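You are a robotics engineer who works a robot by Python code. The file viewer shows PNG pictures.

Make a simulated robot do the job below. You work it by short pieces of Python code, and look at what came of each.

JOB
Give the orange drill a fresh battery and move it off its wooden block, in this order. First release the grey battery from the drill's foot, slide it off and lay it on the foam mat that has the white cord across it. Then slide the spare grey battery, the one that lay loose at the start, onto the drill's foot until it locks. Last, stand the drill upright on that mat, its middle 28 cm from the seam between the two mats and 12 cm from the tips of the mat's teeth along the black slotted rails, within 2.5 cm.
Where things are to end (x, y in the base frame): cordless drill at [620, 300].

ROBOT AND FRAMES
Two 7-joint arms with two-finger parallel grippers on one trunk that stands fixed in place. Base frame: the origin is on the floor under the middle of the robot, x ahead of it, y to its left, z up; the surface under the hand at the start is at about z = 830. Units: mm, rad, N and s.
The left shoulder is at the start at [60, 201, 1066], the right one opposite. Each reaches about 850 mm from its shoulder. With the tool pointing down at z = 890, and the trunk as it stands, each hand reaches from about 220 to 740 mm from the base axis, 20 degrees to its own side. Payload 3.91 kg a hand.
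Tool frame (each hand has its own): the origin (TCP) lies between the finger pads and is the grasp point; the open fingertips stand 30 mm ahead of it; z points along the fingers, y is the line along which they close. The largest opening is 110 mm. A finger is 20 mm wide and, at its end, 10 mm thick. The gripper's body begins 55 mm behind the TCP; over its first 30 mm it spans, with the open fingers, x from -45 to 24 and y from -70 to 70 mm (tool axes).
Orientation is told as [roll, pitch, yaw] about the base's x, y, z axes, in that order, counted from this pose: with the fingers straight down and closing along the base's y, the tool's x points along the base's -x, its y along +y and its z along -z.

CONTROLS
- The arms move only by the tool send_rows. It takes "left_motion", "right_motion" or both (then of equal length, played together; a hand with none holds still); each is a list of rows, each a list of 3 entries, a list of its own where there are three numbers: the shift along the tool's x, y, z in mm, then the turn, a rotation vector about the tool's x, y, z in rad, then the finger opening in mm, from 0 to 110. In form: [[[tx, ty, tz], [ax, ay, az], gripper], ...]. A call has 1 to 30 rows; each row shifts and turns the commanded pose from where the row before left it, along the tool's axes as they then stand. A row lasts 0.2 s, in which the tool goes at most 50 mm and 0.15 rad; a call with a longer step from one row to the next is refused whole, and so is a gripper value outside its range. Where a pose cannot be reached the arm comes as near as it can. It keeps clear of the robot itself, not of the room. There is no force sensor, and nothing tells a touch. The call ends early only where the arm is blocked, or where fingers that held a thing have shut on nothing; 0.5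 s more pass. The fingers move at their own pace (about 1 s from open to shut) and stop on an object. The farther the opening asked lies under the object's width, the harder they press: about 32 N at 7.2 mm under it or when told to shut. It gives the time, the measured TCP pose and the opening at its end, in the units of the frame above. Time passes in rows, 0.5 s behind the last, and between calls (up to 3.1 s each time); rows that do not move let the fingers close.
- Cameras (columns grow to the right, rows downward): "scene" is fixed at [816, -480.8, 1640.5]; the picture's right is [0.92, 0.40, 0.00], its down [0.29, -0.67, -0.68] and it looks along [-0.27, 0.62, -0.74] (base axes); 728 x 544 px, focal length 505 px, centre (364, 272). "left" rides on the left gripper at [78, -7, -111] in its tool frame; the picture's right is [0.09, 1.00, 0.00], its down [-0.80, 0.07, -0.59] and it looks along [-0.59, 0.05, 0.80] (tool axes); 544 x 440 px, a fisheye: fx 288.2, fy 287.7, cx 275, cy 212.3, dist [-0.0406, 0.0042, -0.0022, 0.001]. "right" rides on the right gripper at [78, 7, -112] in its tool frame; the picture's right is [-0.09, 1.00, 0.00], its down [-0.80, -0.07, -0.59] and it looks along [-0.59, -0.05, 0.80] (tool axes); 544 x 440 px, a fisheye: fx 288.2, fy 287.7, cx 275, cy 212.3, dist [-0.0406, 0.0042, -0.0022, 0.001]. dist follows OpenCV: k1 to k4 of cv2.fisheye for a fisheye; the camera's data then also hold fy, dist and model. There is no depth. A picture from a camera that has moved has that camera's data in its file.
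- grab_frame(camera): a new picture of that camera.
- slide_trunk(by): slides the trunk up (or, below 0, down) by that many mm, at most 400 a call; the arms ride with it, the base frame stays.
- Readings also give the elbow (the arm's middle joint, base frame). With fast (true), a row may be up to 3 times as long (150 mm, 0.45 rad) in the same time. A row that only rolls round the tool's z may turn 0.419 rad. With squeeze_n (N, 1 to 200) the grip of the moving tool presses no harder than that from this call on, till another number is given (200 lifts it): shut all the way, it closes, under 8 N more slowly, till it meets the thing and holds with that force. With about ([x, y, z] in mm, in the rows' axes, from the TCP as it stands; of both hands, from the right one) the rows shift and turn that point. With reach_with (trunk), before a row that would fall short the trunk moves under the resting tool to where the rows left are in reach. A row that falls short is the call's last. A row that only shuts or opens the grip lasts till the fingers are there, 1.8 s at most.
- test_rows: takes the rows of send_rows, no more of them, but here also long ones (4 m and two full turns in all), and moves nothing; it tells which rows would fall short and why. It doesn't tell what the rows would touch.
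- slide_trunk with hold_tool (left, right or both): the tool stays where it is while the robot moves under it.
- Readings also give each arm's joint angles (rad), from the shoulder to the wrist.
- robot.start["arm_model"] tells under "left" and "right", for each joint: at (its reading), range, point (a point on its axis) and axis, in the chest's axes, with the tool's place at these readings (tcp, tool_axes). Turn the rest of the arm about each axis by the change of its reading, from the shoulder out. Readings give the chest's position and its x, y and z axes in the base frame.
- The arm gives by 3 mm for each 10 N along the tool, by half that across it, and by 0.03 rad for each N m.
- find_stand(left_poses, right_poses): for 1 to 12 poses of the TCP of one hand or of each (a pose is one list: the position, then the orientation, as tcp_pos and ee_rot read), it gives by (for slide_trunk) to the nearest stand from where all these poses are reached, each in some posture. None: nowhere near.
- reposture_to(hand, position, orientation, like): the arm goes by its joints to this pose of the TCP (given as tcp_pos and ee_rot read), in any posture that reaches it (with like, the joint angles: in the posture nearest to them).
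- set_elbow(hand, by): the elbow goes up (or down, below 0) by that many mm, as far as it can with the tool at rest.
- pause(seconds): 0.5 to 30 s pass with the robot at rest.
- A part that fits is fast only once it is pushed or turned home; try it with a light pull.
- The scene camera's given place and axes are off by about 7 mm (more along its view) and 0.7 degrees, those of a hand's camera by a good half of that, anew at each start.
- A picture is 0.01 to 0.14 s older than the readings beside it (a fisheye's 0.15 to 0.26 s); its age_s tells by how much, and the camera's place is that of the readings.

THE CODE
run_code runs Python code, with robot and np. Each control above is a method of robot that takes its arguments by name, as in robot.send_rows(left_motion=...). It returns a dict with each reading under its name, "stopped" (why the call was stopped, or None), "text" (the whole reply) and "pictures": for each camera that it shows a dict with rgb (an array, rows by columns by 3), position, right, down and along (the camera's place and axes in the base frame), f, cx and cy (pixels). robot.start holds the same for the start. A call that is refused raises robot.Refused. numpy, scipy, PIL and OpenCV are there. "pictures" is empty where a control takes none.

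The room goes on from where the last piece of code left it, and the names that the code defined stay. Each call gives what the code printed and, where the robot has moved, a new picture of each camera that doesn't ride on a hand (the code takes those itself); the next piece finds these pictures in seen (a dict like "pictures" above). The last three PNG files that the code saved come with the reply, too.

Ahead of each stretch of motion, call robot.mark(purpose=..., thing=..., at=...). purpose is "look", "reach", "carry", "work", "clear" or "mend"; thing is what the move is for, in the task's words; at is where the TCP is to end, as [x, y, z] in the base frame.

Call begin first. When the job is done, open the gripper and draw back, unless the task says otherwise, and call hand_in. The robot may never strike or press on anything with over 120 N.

Request:
begin()

```text
The code runs in /workdir/runs/start0.
time: 0.0
left_tcp_pos: [396.9, 285.5, 1252.7]
left_ee_rot: [0.001, 0.001, -0.001]
left_opening: 109.8
left_joint angles: [-0.18, 0.101, -0.016, 1.269, -0.354, 1.815, 0.086]
left_elbow: [94.5, 309.9, 1383.1]
right_tcp_pos: [370.0, -75.7, 1269.1]
right_ee_rot: [0.0, 0.0, 0.0]
right_opening: 110.0
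right_joint angles: [-0.675, 0.267, 0.028, 1.255, -0.283, 1.84, 0.658]
right_elbow: [129.6, -258.8, 1389.0]
trunk travel left (down, up): [-510.0, 80.0]
chest position: [0.4, -0.5, 1064.9]
chest axes: [[1.0, 0.0004, -0.0013], [-0.0004, 1.0, -0.0004], [0.0013, 0.0004, 1.0]]
at 0 s; pictures: scene
```

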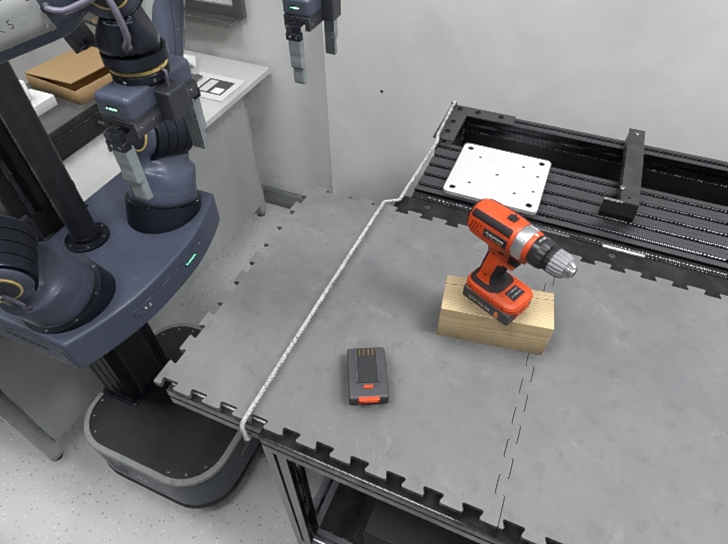

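```python
from PIL import Image
import cv2, pprint
print(robot.start.keys())
print(robot.start['arm_model'])
def save(p,name,crop=None,s=1):
    im=Image.fromarray(np.asarray(p['rgb']).astype(np.uint8))
    if crop: im=im.crop(crop)
    if s!=1: im=im.resize((int(im.width*s),int(im.height*s)),Image.BICUBIC)
    im.save(name)
S0=robot.start['pictures']['scene']
print({k:v for k,v in S0.items() if k!='rgb'})
L0=robot.grab_frame(camera='left')['pictures']['left']
R0=robot.grab_frame(camera='right')['pictures']['right']
print({k:v for k,v in L0.items() if k!='rgb'})
save(S0,'s.png',(420,180,600,370),5)
save(L0,'l.png',None,2);save(R0,'r.png',None,2)
```

```text
dict_keys(['stopped', 'text', 'time', 'left_tcp_pos', 'left_ee_rot', 'left_opening', 'left_joint angles', 'left_elbow', 'right_tcp_pos', 'right_ee_rot', 'right_opening', 'right_joint angles', 'right_elbow', 'trunk travel left (down, up)', 'chest position', 'chest axes', 'pictures', 'arm_model'])
{'left': {'at': [-0.17925, 0.10105, -0.01484, 1.26955, -0.35448, 1.81497, 0.08587], 'range': [[-2.25147, 2.25147], [-1.46608, 2.05949], [-2.56563, 2.56563], [0.03491, 2.6529], [-2.86234, 2.86234], [-2.00713, 2.00713], [-3.00197, 3.00197]], 'point': [[58.8, 145.8, -150.8], [58.6, 201.0, 0.4], [68.5, 233.8, 95.8], [91.7, 310.4, 318.5], [188.2, 302.1, 342.7], [393.2, 284.6, 394.3], [393.3, 284.6, 324.3]], 'axis': [[-0.0012, 0.3425, 0.9395], [0.1787, 0.9245, -0.3368], [-0.0979, -0.3239, -0.941], [0.1641, 0.9274, -0.3363], [-0.9664, 0.0829, -0.2432], [0.0853, 0.9964, 0.0005], [-0.0016, -0.0004, 1.0]], 'slides': [False, False, False, False, False, False, False], 'tcp': [393.6, 284.6, 189.3], 'tool_axes': [[-1.0, -0.0004, -0.0016], [-0.0004, 1.0, 0.0004], [0.0016, 0.0004, -1.0]]}, 'right': {'at': [-0.67614, 0.26756, 0.02775, 1.25576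, -0.28257, 1.83975, 0.65799], 'range': [[-2.25147, 2.25147], [-1.46608, 2.05949], [-2.56563, 2.56563], [0.03491, 2.6529], [-2.86234, 2.86234], [-2.00713, 2.00713], [-3.00197, 3.00197]], 'point': [[58.8, -146.6, -150.9], [58.6, -201.9, 0.2], [79.4, -219.7, 97.9], [127.9, -261.2, 325.7], [203.9, -202.3, 352.4], [365.6, -77.2, 409.1], [365.7, -77.2, 339.1]], 'axis': [[0.0012, 0.3433, -0.9392], [-0.6262, 0.7325, 0.2669], [0.2049, -0.1757, 0.9629], [-0.6469, 0.714, 0.2679], [0.7619, 0.5899, 0.2674], [-0.6121, 0.7908, -0.0007], [0.0018, 0.0005, -1.0]], 'slides': [False, False, False, False, False, False, False], 'tcp': [365.9, -77.1, 204.1], 'tool_axes': [[-1.0, -0.0007, -0.0018], [-0.0007, 1.0, 0.0005], [0.0018, 0.0005, -1.0]]}}
{'position': array([ 816. , -480.8, 1640.5]), 'right': array([0.9162, 0.4007, 0.    ]), 'down': array([ 0.2949, -0.6742, -0.6772]), 'along': array([-0.2714,  0.6204, -0.7358]), 'f': 505.1, 'cx': 364.0, 'cy': 272.0, 'age_s': 0.114}
{'position': array([ 318.5,  279.7, 1364.2]), 'right': array([-8.870e-02,  9.961e-01, -3.000e-04]), 'down': array([0.8013, 0.0716, 0.5939]), 'along': array([ 0.5916,  0.0524, -0.8045]), 'f': 288.2, 'cx': 275.0, 'cy': 212.3, 'fy': 287.7, 'dist': array([-0.0406,  0.0042, -0.0022,  0.001 ]), 'model': 'fisheye', 'age_s': 0.193}
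at 0 s; pictures: s.png, l.png, r.png
```

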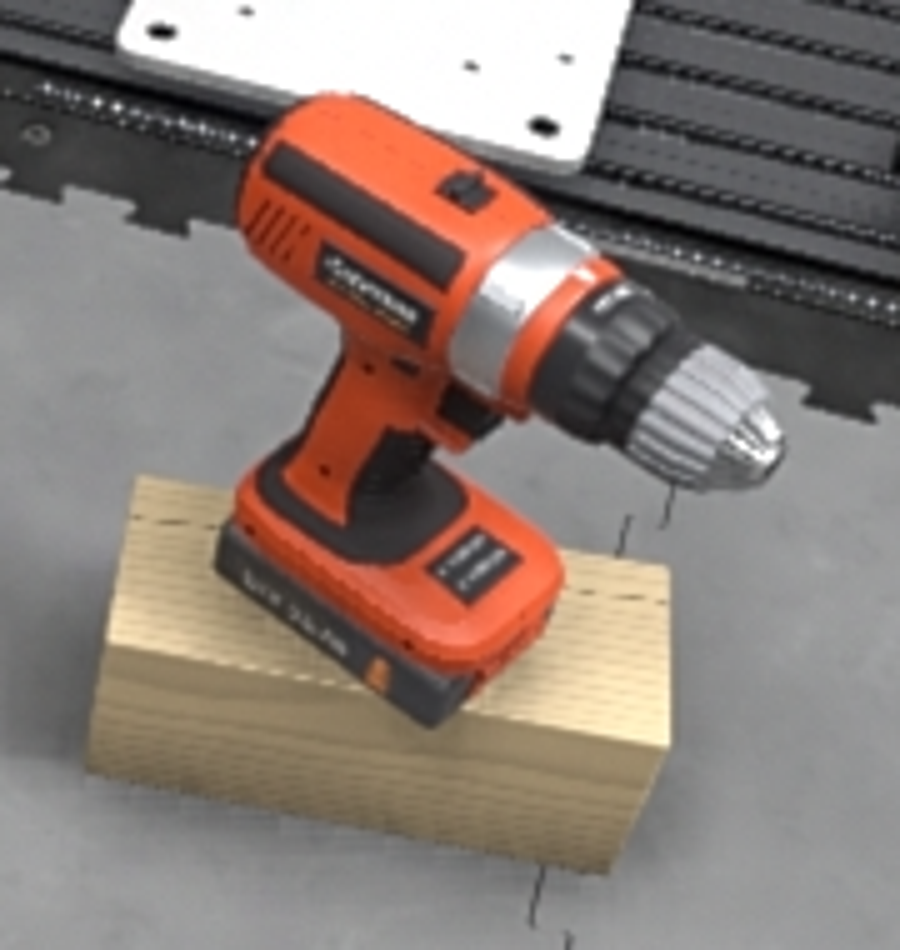

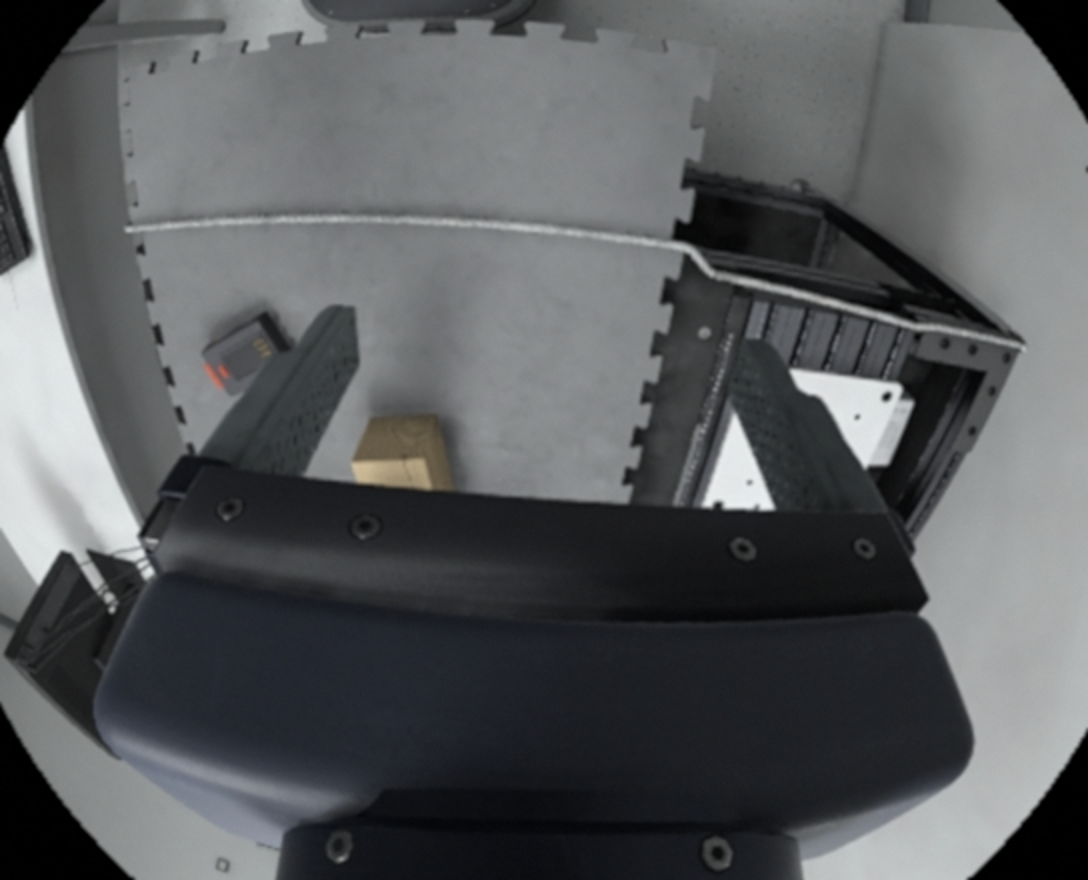

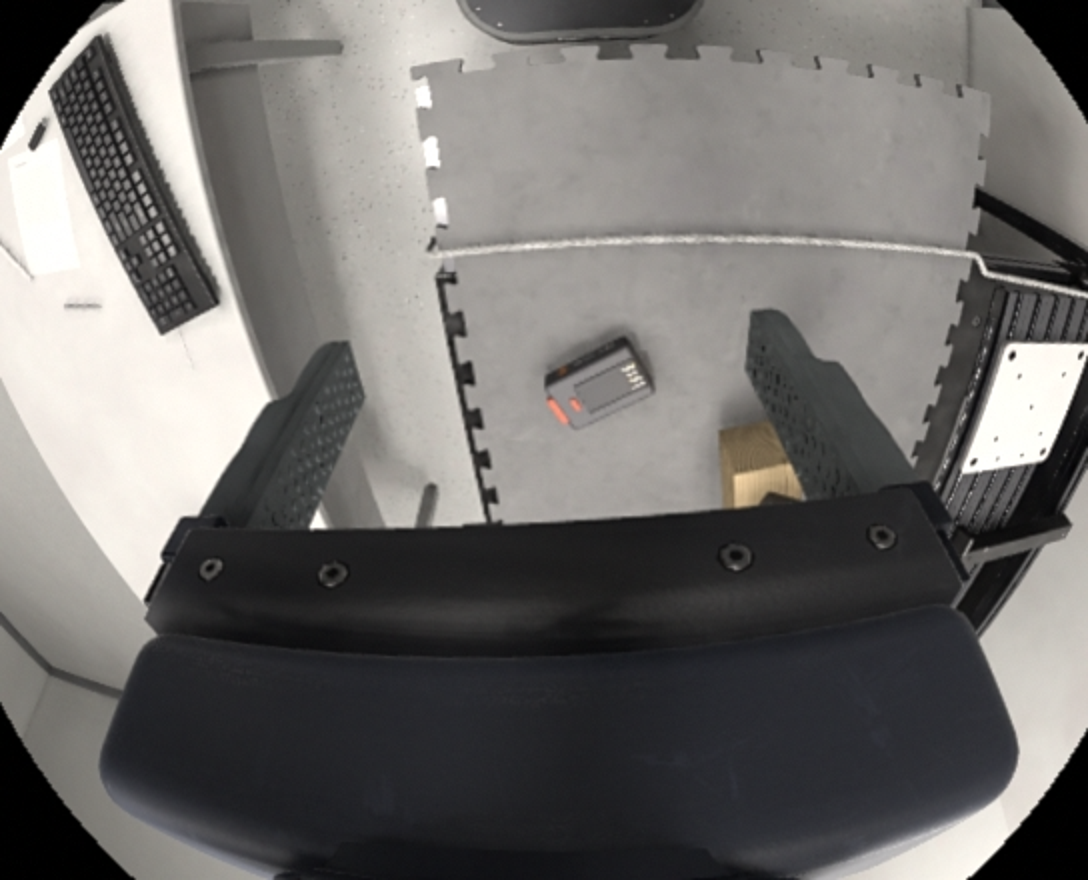

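```python
def ray(p,u,v):
    x=(u-p['cx'])/p['f']; y=(v-p['cy'])/p.get('fy',p['f'])
    if p.get('model')=='fisheye':
        k=p['dist']; td=np.hypot(x,y); t=td
        for _ in range(20):
            t=td/(1+k[0]*t**2+k[1]*t**4+k[2]*t**6+k[3]*t**8)
        d=np.array([x/max(td,1e-9)*np.sin(t),y/max(td,1e-9)*np.sin(t),np.cos(t)])
    else: d=np.array([x,y,1.])
    d=d[0]*np.array(p['right'])+d[1]*np.array(p['down'])+d[2]*np.array(p['along'])
    return np.array(p['position'],float),d/np.linalg.norm(d)
def onz(p,u,v,z):
    o,d=ray(p,u,v); return o+d*(z-o[2])/d[2]
def proj(p,X):
    X=np.asarray(X,float)-p['position']; c=np.array([X@p['right'],X@p['down'],X@p['along']])
    if p.get('model')=='fisheye':
        r=np.hypot(c[0],c[1]); t=np.arctan2(r,c[2]);k=p['dist']
        td=t*(1+k[0]*t**2+k[1]*t**4+k[2]*t**6+k[3]*t**8)
        return np.array([p['cx']+p['f']*td*c[0]/r,p['cy']+p['fy']*td*c[1]/r])
    return np.array([p['cx']+p['f']*c[0]/c[2],p['cy']+p['f']*c[1]/c[2]])
def tri(*obs):
    A=np.zeros((3,3));b=np.zeros(3);rs=[]
    for p,u,v in obs:
        o,d=ray(p,u,v);M=np.eye(3)-np.outer(d,d);A+=M;b+=M@o;rs.append((o,M))
    X=np.linalg.solve(A,b)
    return X.round(1),[round(np.linalg.norm(M@(X-o)),1) for o,M in rs]
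def avg(cam,n=6):
    ps=[robot.grab_frame(camera=cam)['pictures'][cam] for _ in range(n)]
    p=dict(ps[-1]);p['rgb']=np.mean([q['rgb'] for q in ps],0);return p
S0=avg('scene');R0=avg('right');L0=avg('left')
save(S0,'s.png',(325,330,415,420),10)
save(R0,'r.png',(255,150,345,240),10)
save(S0,'s2.png',(450,250,550,340),10)
```

```text
at 0 s; pictures: s.png, r.png, s2.png
```

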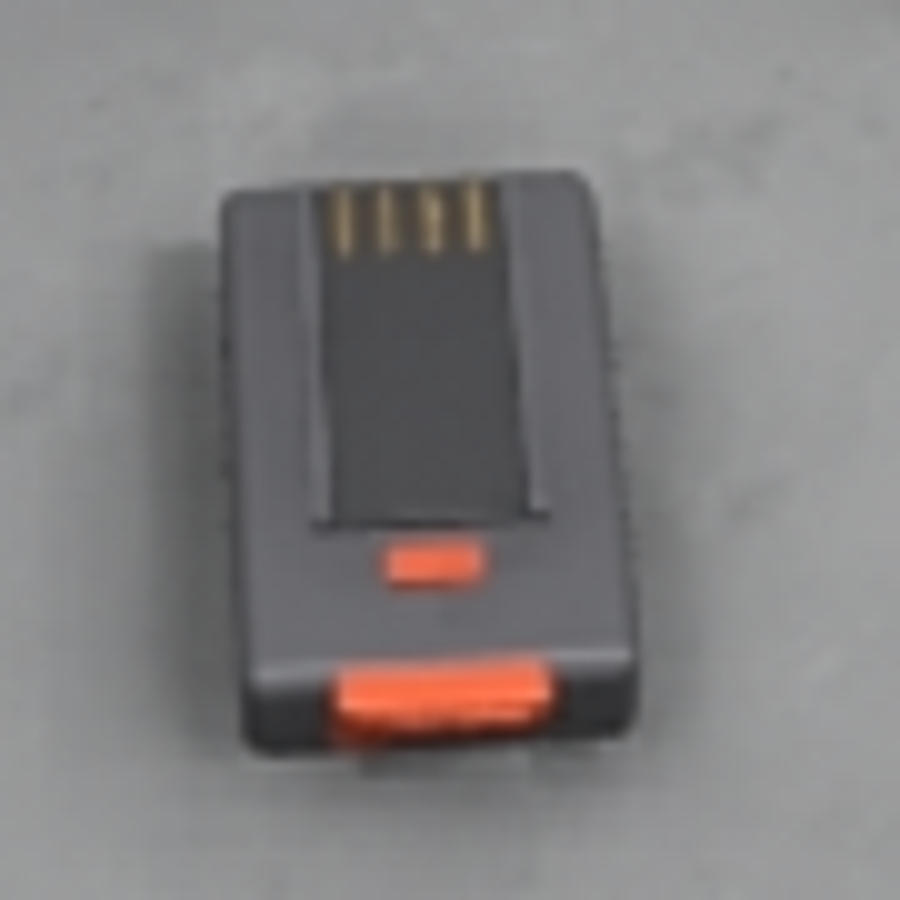

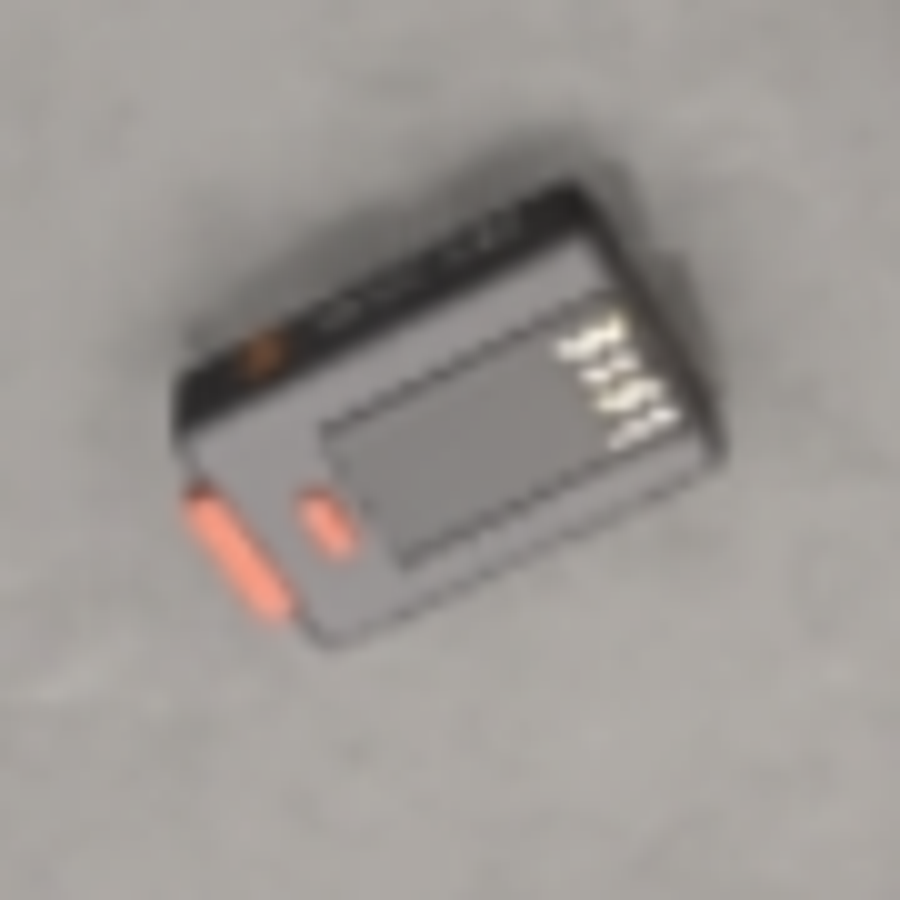

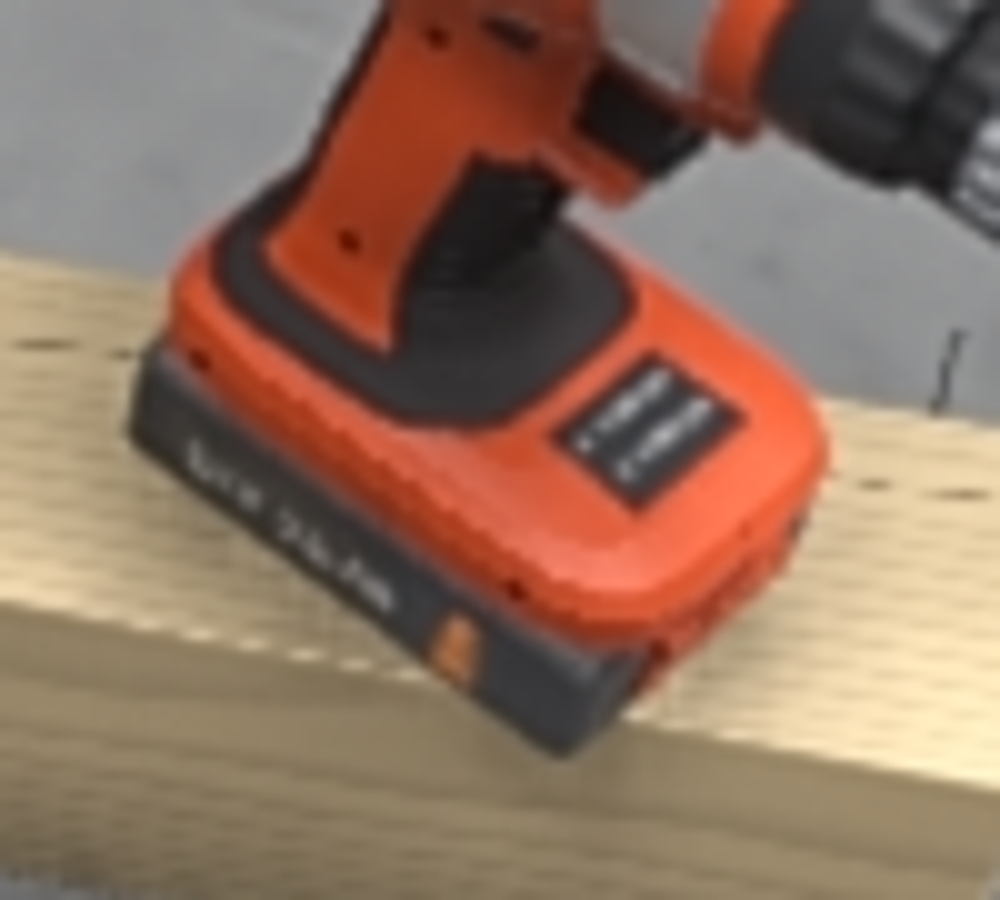

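```python
def s_(x,y): return (S0,325+x/10-.5,330+y/10-.5)
def r_(x,y): return (R0,255+x/10-.5,150+y/10-.5)
pairs={'latch':((435,560),(328,523)),'btn':((443,685),(238,555)),'RL top':((225,192),(590,232)),'RR top':((590,172),(725,462)),'FL top':((250,680),(183,445)),'FR top':((638,660),(325,655)),'railL':((315,522),(320,428)),'railR':((548,512),(402,570)),'FLbot':((250,755),(175,385))}
for k,(a,b) in pairs.items(): print(k,tri(s_(*a),r_(*b)))
def d_(x,y): return (420+x/5-.5,180+y/5-.5)
for k,(x,y) in {'blk bot FL':(88,770),'blk bot FR':(610,875)}.items(): print(k,onz(S0,*d_(x,y),830))
for z in (880,890,900,910):
  print(z,[onz(S0,*d_(x,y),z).round() for x,y in [(107,643),(670,747),(668,567),(137,475)]])
save(R0,'r.png',(340,190,420,270),10)
save(L0,'l.png',(160,190,240,270),10)
save(S0,'s.png',None,2)
```

```text
latch (array([643.5, -72.3, 869.3]), [np.float64(1.5), np.float64(1.5)])
btn (array([653.2, -92.1, 865.6]), [np.float64(2.0), np.float64(2.0)])
RL top (array([577.8, -15. , 865.3]), [np.float64(0.6), np.float64(0.6)])
RR top (array([637.1,  14.5, 865.7]), [np.float64(1.6), np.float64(1.6)])
FL top (array([ 623.2, -102.6,  864.7]), [np.float64(0.6), np.float64(0.6)])
FR top (array([681.8, -74.8, 866.1]), [np.float64(2.0), np.float64(2.0)])
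railL (array([620.9, -72.4, 866.6]), [np.float64(1.6), np.float64(1.6)])
railR (array([657.6, -56.5, 869.4]), [np.float64(2.1), np.float64(2.1)])
FLbot (array([ 623. , -104.2,  840.6]), [np.float64(0.9), np.float64(0.9)])
blk bot FL [714.07757137 109.85042005 830.        ]
blk bot FR [910.5452377  142.66919025 830.        ]
880 [array([709., 133., 880.]), array([915., 170., 880.]), array([899., 258., 880.]), array([693., 222., 880.])]
890 [array([710., 125., 890.]), array([914., 161., 890.]), array([898., 249., 890.]), array([695., 213., 890.])]
900 [array([711., 117., 900.]), array([912., 153., 900.]), array([897., 239., 900.]), array([696., 203., 900.])]
910 [array([713., 109., 910.]), array([911., 144., 910.]), array([896., 229., 910.]), array([698., 194., 910.])]
at 0 s; pictures: r.png, l.png, s.png
```

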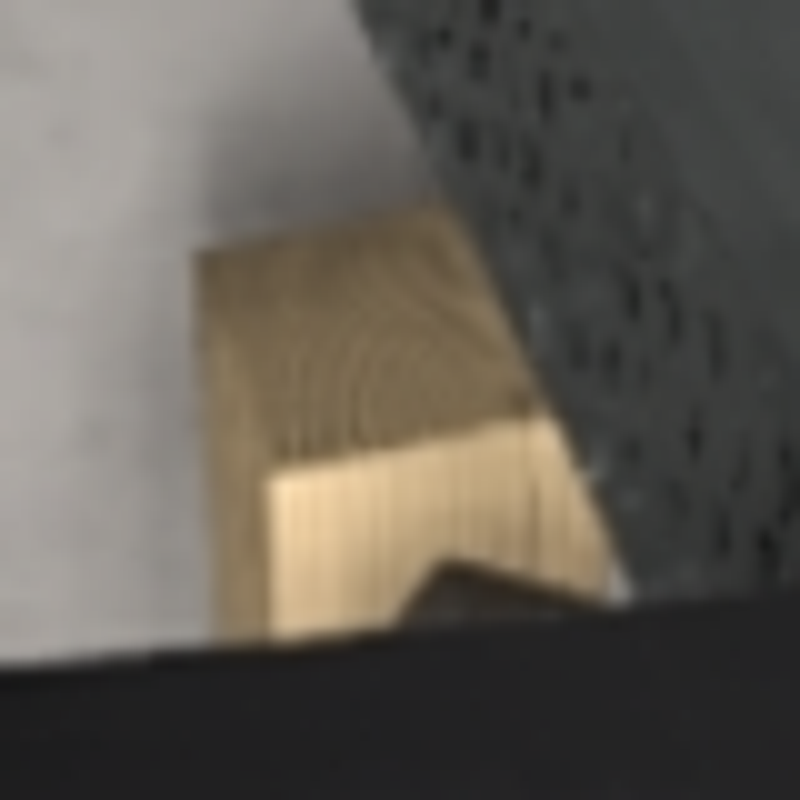

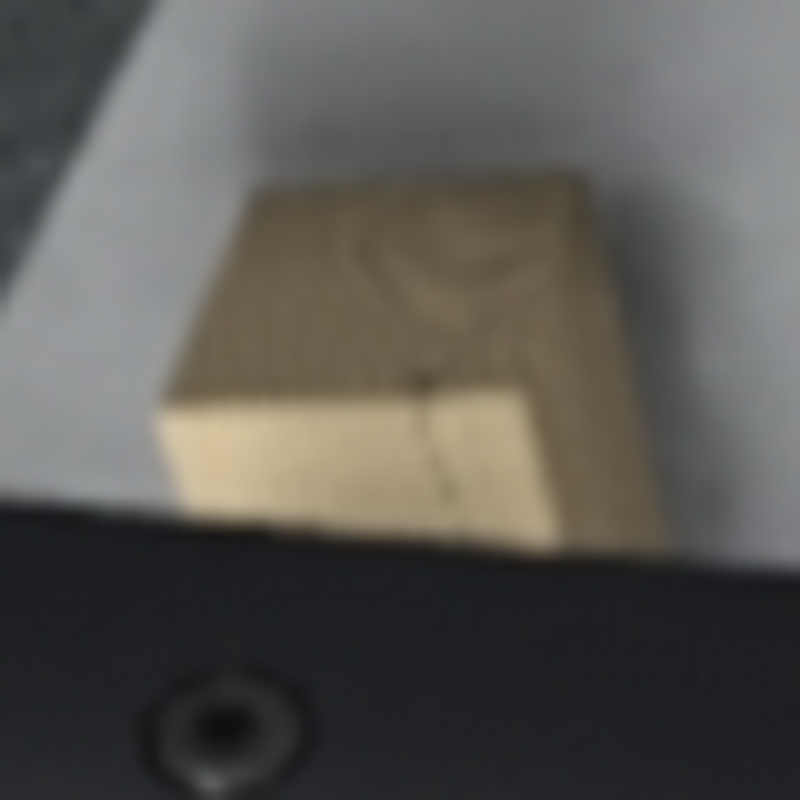

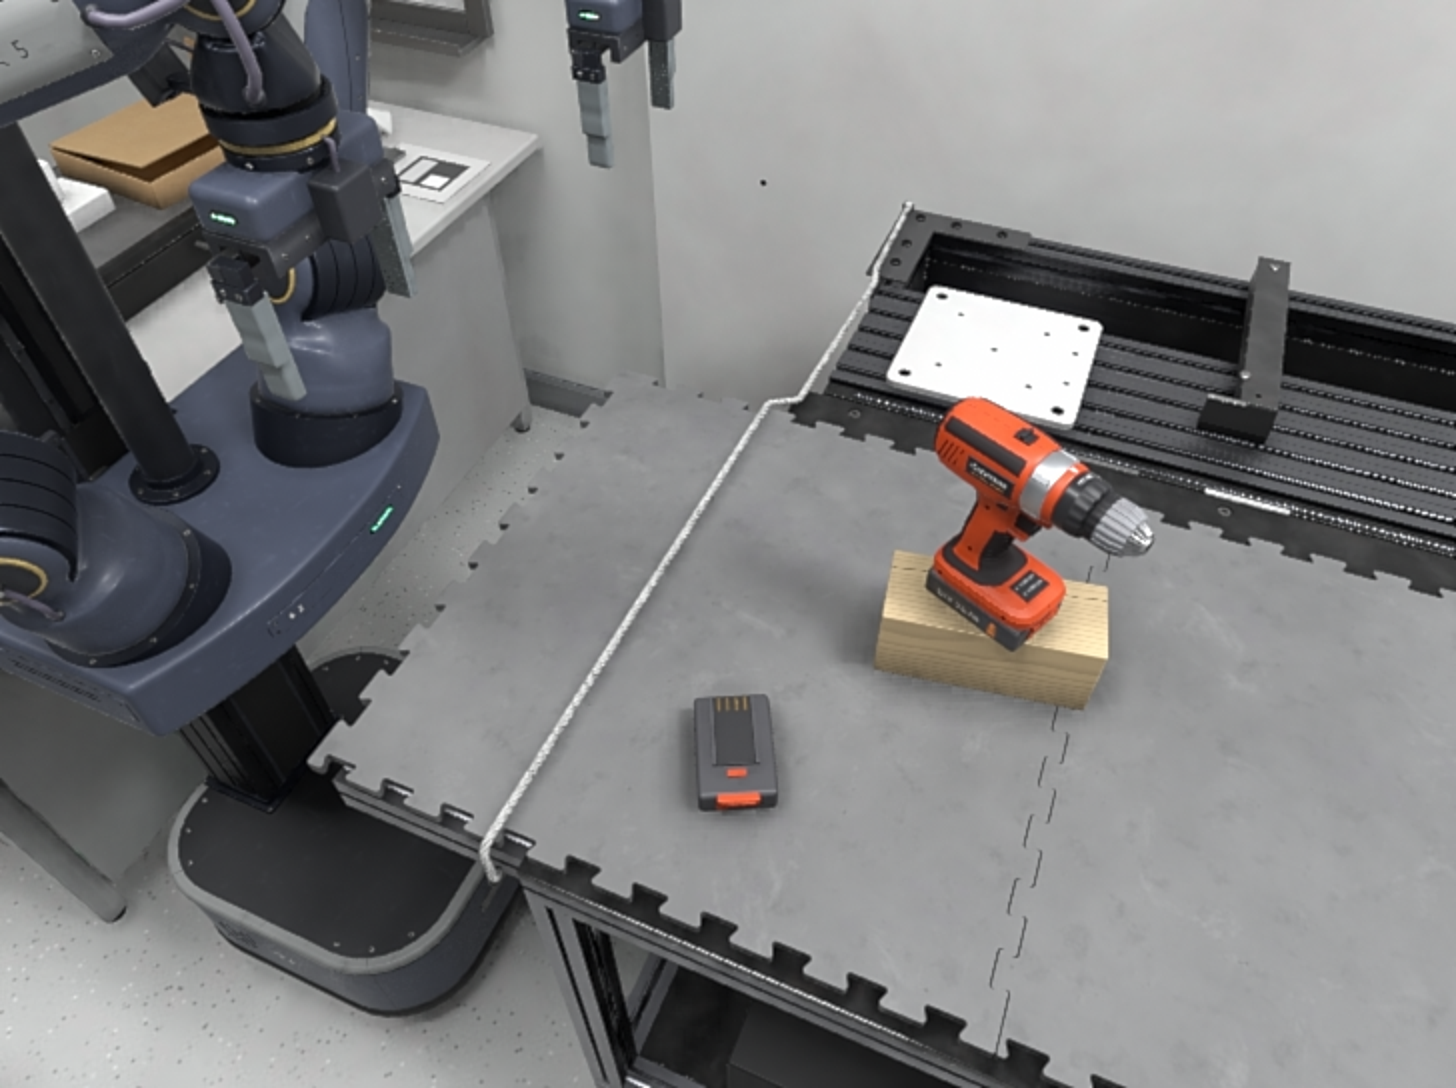

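```python
def projN(p,X):
    X=np.asarray(X,float)-p['position']; c=np.stack([X@p['right'],X@p['down'],X@p['along']],-1)
    if p.get('model')=='fisheye':
        r=np.maximum(np.hypot(c[...,0],c[...,1]),1e-9); t=np.arctan2(r,c[...,2]);k=p['dist']
        td=t*(1+k[0]*t**2+k[1]*t**4+k[2]*t**6+k[3]*t**8)
        return np.stack([p['cx']+p['f']*td*c[...,0]/r,p['cy']+p['fy']*td*c[...,1]/r],-1)
    return np.stack([p['cx']+p['f']*c[...,0]/c[...,2],p['cy']+p['f']*c[...,1]/c[...,2]],-1)
def rect(p,O,U,V,ur,vr,s=1.,grid=None):
    us=np.arange(ur[0],ur[1],1/s); vs=np.arange(vr[1],vr[0],-1/s)
    X=np.array(O,float)+us[None,:,None]*np.array(U,float)+vs[:,None,None]*np.array(V,float)
    m=projN(p,X).astype(np.float32)
    im=cv2.remap(np.asarray(p['rgb']).astype(np.float32),m[...,0],m[...,1],cv2.INTER_CUBIC)
    im=np.clip(im,0,255).astype(np.uint8)
    if grid:
        ov=im.copy()
        for u in np.arange(np.ceil(ur[0]/grid)*grid,ur[1],grid):
            x=int(round((u-ur[0])*s));cv2.line(ov,(x,0),(x,im.shape[0]),(0,255,255),1)
        for v in np.arange(np.ceil(vr[0]/grid)*grid,vr[1],grid):
            y=int(round((vr[1]-v)*s));cv2.line(ov,(0,y),(im.shape[1],y),(0,255,255),1)
        im=cv2.addWeighted(im,.72,ov,.28,0)
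        for u in np.arange(np.ceil(ur[0]/grid)*grid,ur[1],grid):
            cv2.putText(im,str(int(u)),(int((u-ur[0])*s)+2,12),0,.4,(255,255,0),1)
        for v in np.arange(np.ceil(vr[0]/grid)*grid,vr[1],grid):
            cv2.putText(im,str(int(v)),(2,int((vr[1]-v)*s)-2),0,.4,(255,255,0),1)
    return im
for n,p in (('s',S0),('l',L0),('r',R0)):
    Image.fromarray(rect(p,(0,0,830),(1,0,0),(0,1,0),(230,980),(-260,500),1.4,100)).save(n+'.png')
```

```text
at 0 s; pictures: s.png, l.png, r.png
```

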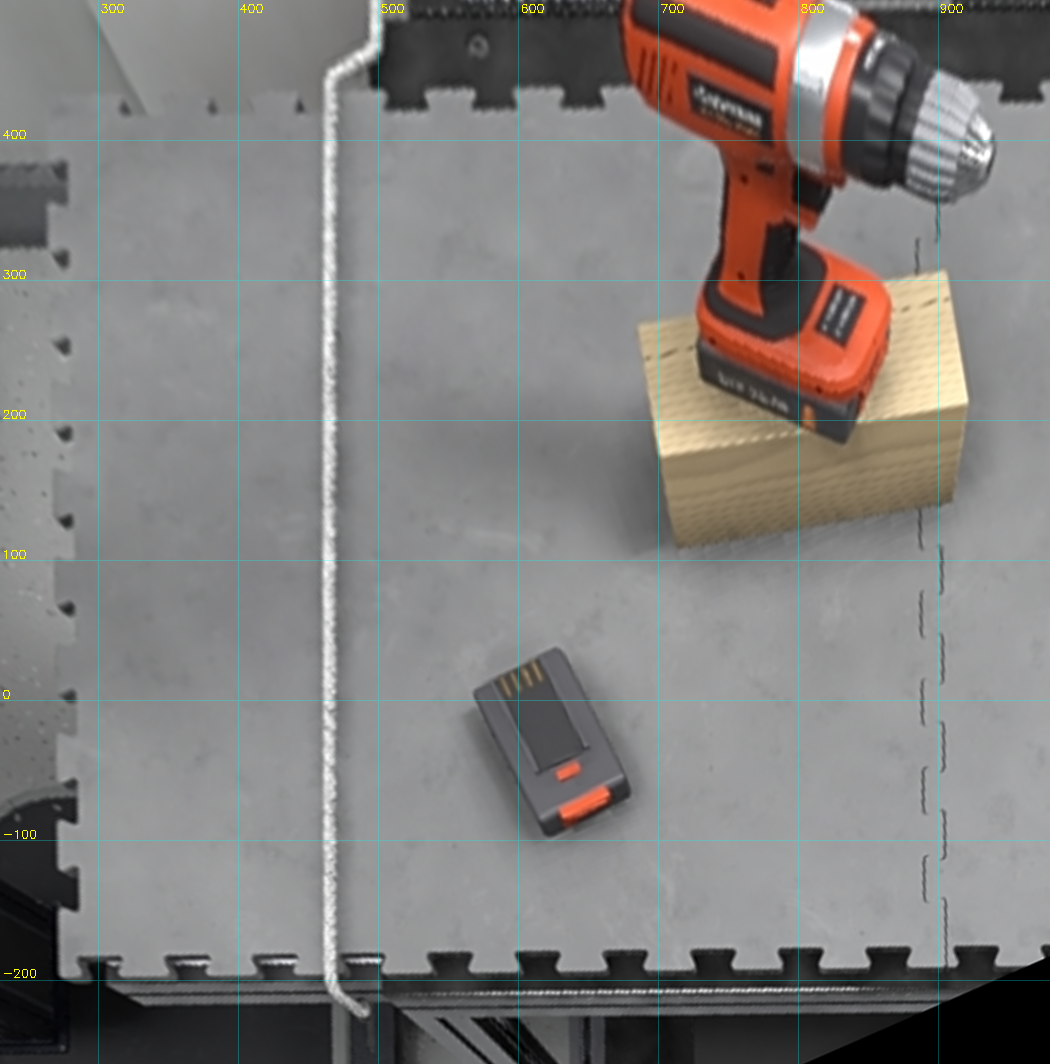

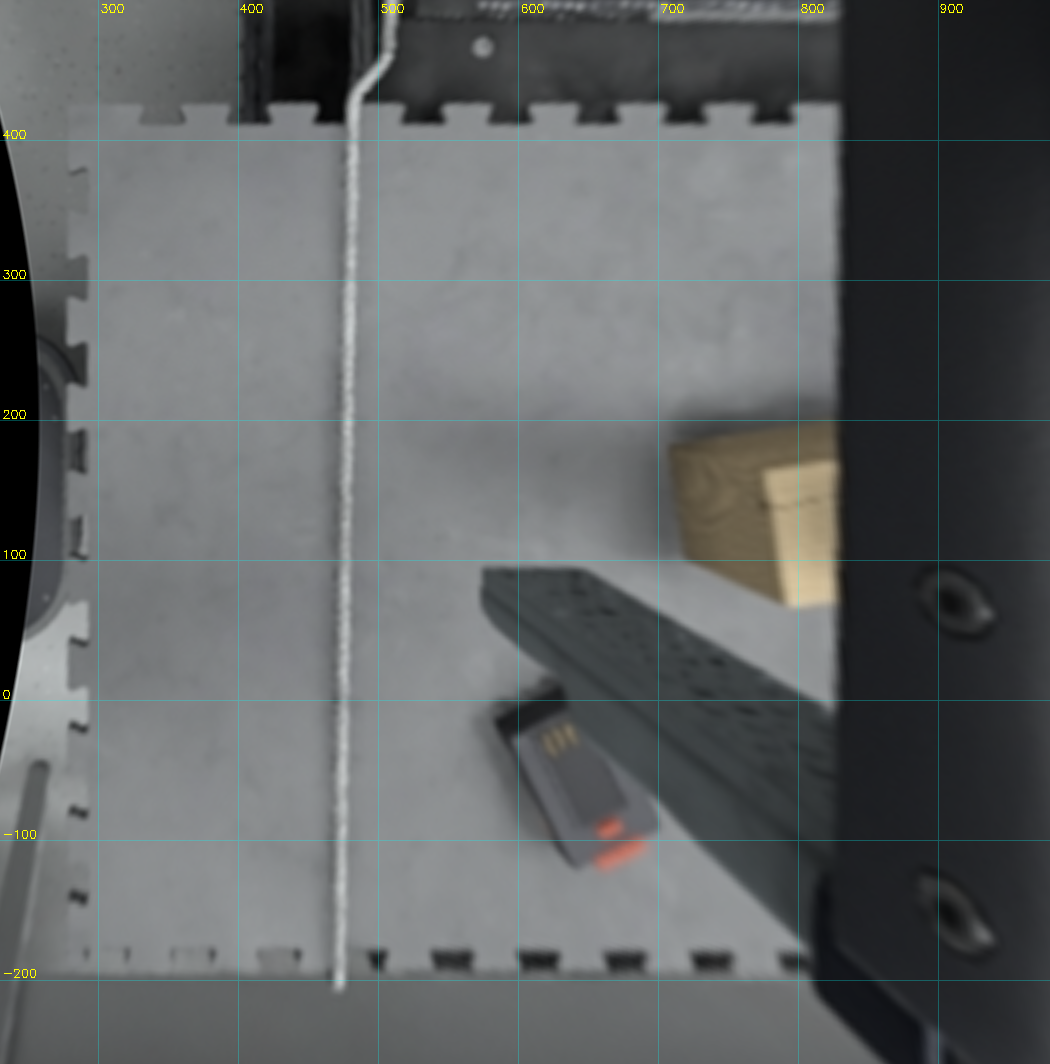

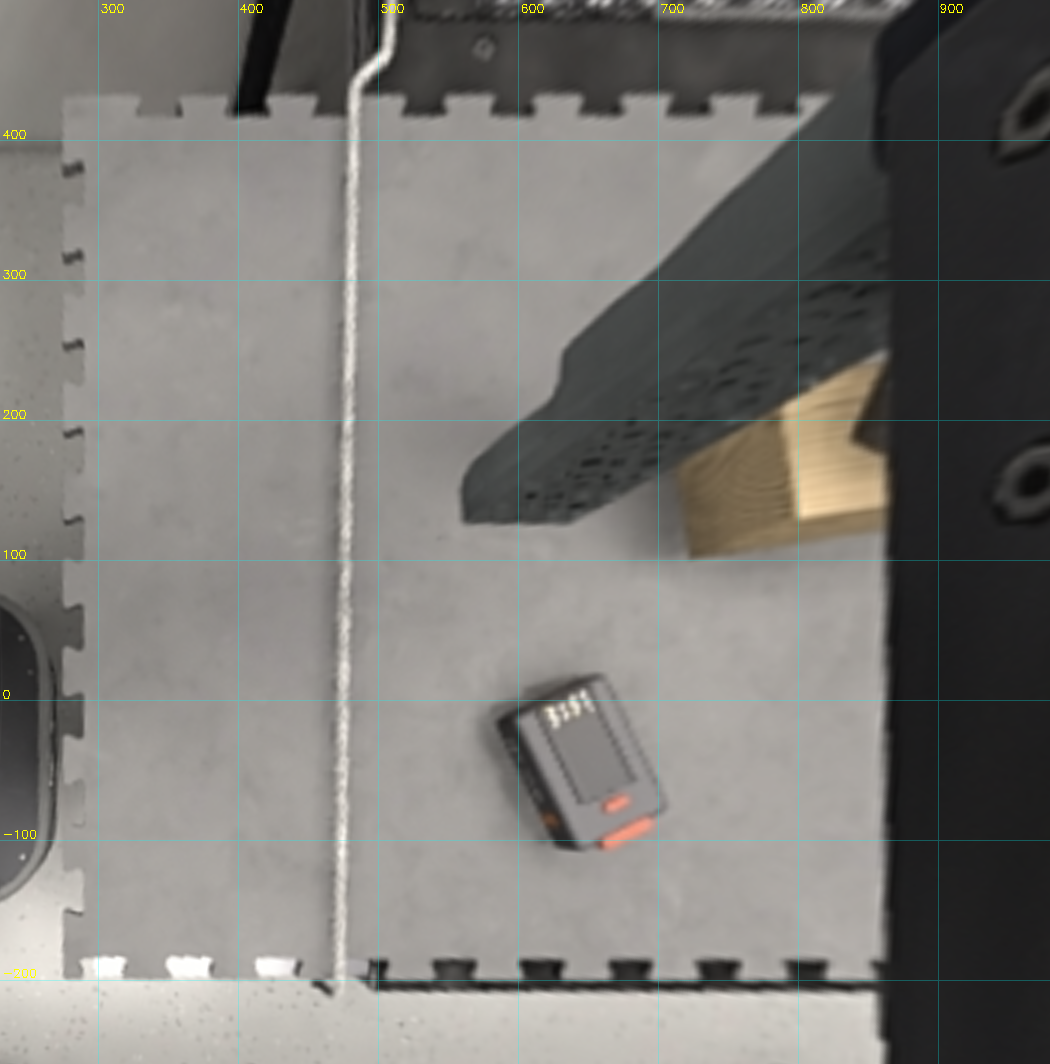

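```python
save(S0,'s.png',(90,70,220,210),7)
save(S0,'s2.png',(270,0,360,90),10)
```

```text
at 0 s; pictures: s.png, s2.png
```

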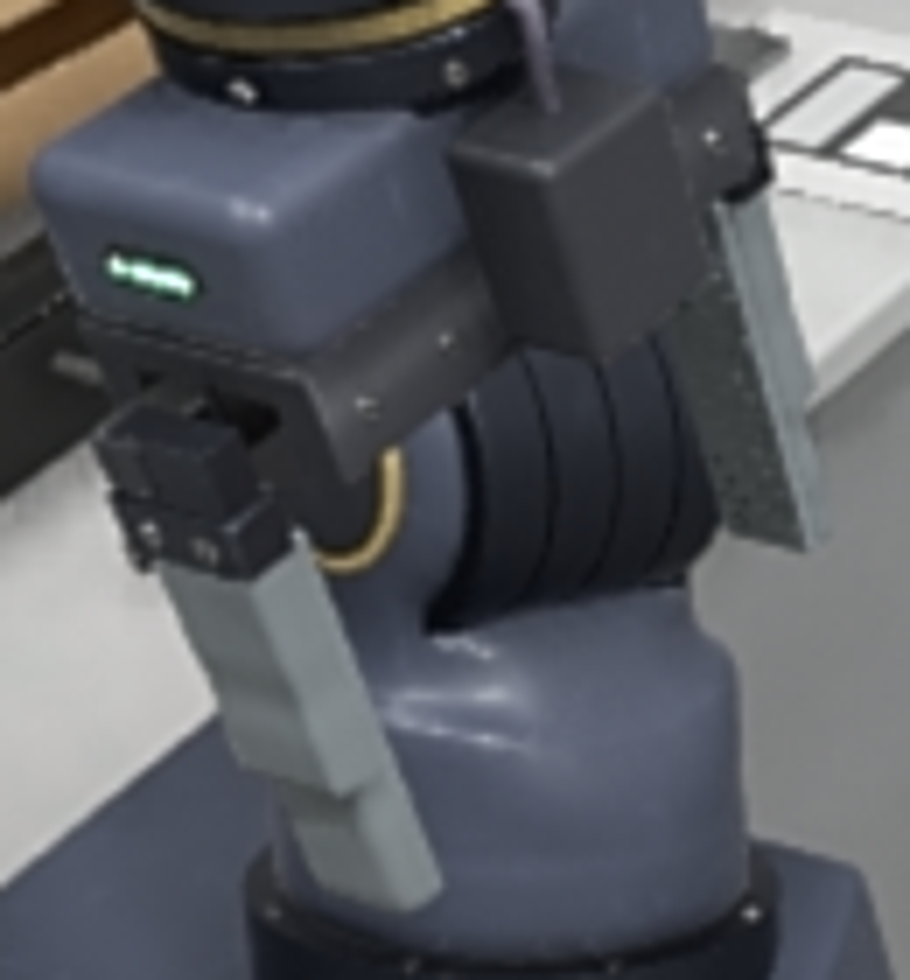

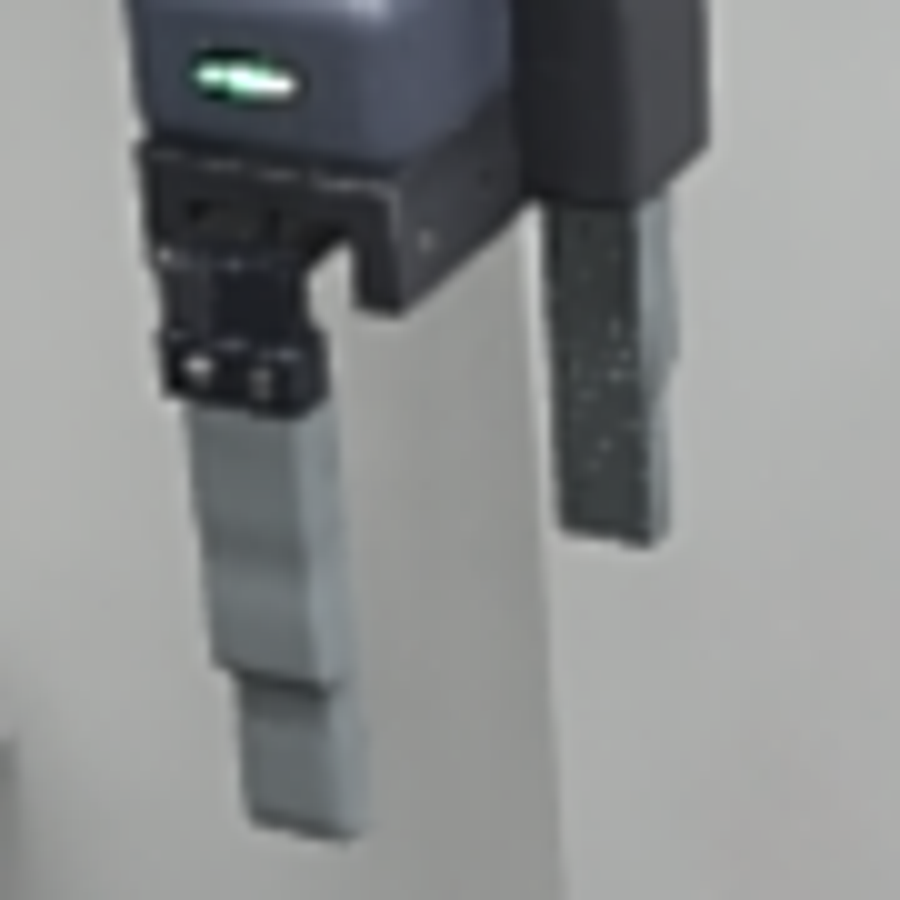

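```python
from scipy.spatial.transform import Rotation as Rot
from scipy.optimize import least_squares
np.set_printoptions(precision=3,suppress=True,linewidth=150)
RB=np.diag([-1.,1,-1])
def Rof(rpy): return Rot.from_euler('xyz',rpy).as_matrix()@RB
def rpyof(R): return Rot.from_matrix(R@RB).as_euler('xyz')
def pose(st,h): return np.array(st[h+'_tcp_pos'],float),Rof(st[h+'_ee_rot'])
ST=robot.start
S0['cam']='scene';L0['cam']='left';R0['cam']='right'
CAL={c:np.zeros(6) for c in('scene','left','right')}
def cor(p,cal=None):
    c=(cal or CAL)[p['cam']]
    M=np.stack([p['right'],p['down'],p['along']],1)
    q=dict(p);q['position']=p['position']+M@c[3:]
    M=M@Rot.from_rotvec(c[:3]).as_matrix()
    q['right'],q['down'],q['along']=M.T;return q
def rp(p,u,v): return (p,*proj(p,(230+u/1.4,500-v/1.4,830)))
MATP=[] # points on mat plane
for s,l,r in [((424,89),(441,103),(444,95)),((479,88),(492,103),(496,95)),((512,88),(529,103),(532,95)),((566,87),(580,103),(584,95)),
  ((428,952),(430,952),(432,959)),((473,952),(474,952),(477,959)),((603,950),(604,951),(608,959)),((648,950),(648,951),(653,959)),((736,949),(735,951),(741,960))]:
    MATP.append([rp(S0,*s),rp(L0,*l),rp(R0,*r)])
MATP.append([rp(S0,61,978),rp(R0,63,979)])
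MATP.append([rp(L0,68,104),rp(R0,63,95)])
MATP.append([rp(S0,677,547),rp(L0,686,560),rp(R0,689,558)])
FREE=[[rp(S0,661,457),rp(L0,787,607),rp(R0,798,519)],[s_(435,560),r_(328,523),rp(L0,610,827)]]
KNOWN=[]
def fpt(st,h,x,y,z): P,R=pose(st,h);return P+R@np.array([x,y,z])
def c_(p,o,s,x,y): return (p,o[0]+x/s-.5,o[1]+y/s-.5)
for t,(x,y) in [((-10,-55,30),(443,888)),((-10,55,30),(808,552)),((10,55,30),(722,535))]: KNOWN.append((fpt(ST,'right',*t),c_(S0,(90,70),7,x,y)))
for t,(x,y) in [((-10,-55,30),(368,825)),((-10,55,30),(655,549)),((10,55,30),(560,535))]: KNOWN.append((fpt(ST,'left',*t),c_(S0,(270,0),10,x,y)))
def BA(verbose=True):
    global CAL,ZM
    cams=['scene','left','right']
    x0=np.concatenate([CAL[c] for c in cams]+[[832.]]+[onz(*o[0],832)[:2] for o in MATP]+[tri(*o)[0] for o in FREE])
    def res(x):
        cal={c:x[6*i:6*i+6] for i,c in enumerate(cams)};r=[];cache={}
        def C(p):
            if id(p) not in cache: cache[id(p)]=cor(p,cal)
            return cache[id(p)]
        for c in cams:
            k=1 if c=='scene' else .55
            r+=list(cal[c]/(k*np.array([.008,.008,.008,4,4,7])))
        r.append((x[18]-830)/6);i=19
        for o in MATP:
            X=np.array([x[i],x[i+1],x[18]]);i+=2
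            for p,u,v in o: r+=list((proj(C(p),X)-[u,v])/.5)
        for o in FREE:
            X=x[i:i+3];i+=3
            for p,u,v in o: r+=list((proj(C(p),X)-[u,v])/.5)
        for X,(p,u,v) in KNOWN: r+=list((proj(C(p),X)-[u,v])/.7)
        return np.array(r)
    s=least_squares(res,x0,x_scale='jac',loss='soft_l1',f_scale=2)
    CAL={c:s.x[6*i:6*i+6] for i,c in enumerate(cams)};ZM=s.x[18]
    if verbose: print(CAL,ZM,'rms',np.sqrt(np.mean(s.fun**2)));print(s.x[19:19+2*len(MATP)].reshape(-1,2).round(1).tolist(),s.x[19+2*len(MATP):].reshape(-1,3).round(1).tolist())
    return s
s=BA();print(s.fun[-12:])
def T(*obs): return tri(*[(cor(p),u,v) for p,u,v in obs])
for k,(a,b) in pairs.items(): print(k,T(s_(*a),r_(*b)))
zb=T(*FREE[0])[0][2]
for x,y in [(128,437),(555,760)]: print(onz(cor(S0),*c_(S0,(450,250),10,x,y)[1:],zb))
print(onz(cor(R0),*c_(R0,(340,190),10,445,560)[1:],zb),onz(cor(R0),*c_(R0,(340,190),10,610,605)[1:],zb))
```

```text
{'scene': array([-0.005,  0.004,  0.011, -0.487,  1.197,  1.936]), 'left': array([ 0.   , -0.002, -0.003, -0.41 ,  0.462, -2.553]), 'right': array([ 0.   , -0.001, -0.004,  0.828, -0.905,  5.127])} 831.2353607064416 rms 0.4079647907080691
[[544.1, 424.4], [581.4, 424.6], [606.4, 424.4], [643.6, 424.6], [538.3, -184.2], [570.2, -184.4], [662.8, -184.0], [694.7, -184.2], [757.1, -184.4], [277.4, -199.3], [277.0, 423.6], [719.0, 99.0]] [[719.1, 97.2, 914.3], [646.1, -73.1, 862.6]]
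[ 0.092 -0.614 -0.295  0.758  0.027 -0.331  1.171 -0.102 -0.201  0.663 -0.684 -0.029]
latch (array([645.9, -73.5, 863. ]), [np.float64(0.4), np.float64(0.4)])
btn (array([655.5, -93.4, 859.5]), [np.float64(0.7), np.float64(0.7)])
RL top (array([580.4, -15.8, 858.6]), [np.float64(0.1), np.float64(0.1)])
RR top (array([640.1,  13.8, 858.1]), [np.float64(0.7), np.float64(0.7)])
FL top (array([ 625.3, -103.9,  859.1]), [np.float64(0.5), np.float64(0.5)])
FR top (array([684.3, -76.1, 859.5]), [np.float64(0.7), np.float64(0.7)])
railL (array([623.2, -73.6, 860.5]), [np.float64(0.6), np.float64(0.6)])
railR (array([660.1, -57.7, 862.8]), [np.float64(0.9), np.float64(0.9)])
FLbot (array([ 625.1, -105.6,  834.9]), [np.float64(0.2), np.float64(0.2)])
[744.762 146.558 914.3  ]
[834.24 103.59 914.3 ]
[750.228 145.077 914.3  ] [771.271 192.68  914.3  ]
at 0 s; pictures: none, as the robot has not moved
```

```python
yd=np.radians(-25.6);fd=np.array([np.cos(yd),np.sin(yd),0]);ld=np.array([-fd[1],fd[0],0]);Z=np.array([0,0,1.])
OD=np.array([803.3,153.8,915])
for n,off in(('a',0),('b',-16),('c',-28)):
    Image.fromarray(rect(cor(S0),OD+off*ld,fd,Z,(-110,150),(-40,260),3.4,20)).save(n+'.png')
```

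```text
at 0 s; pictures: a.png, b.png, c.png
```

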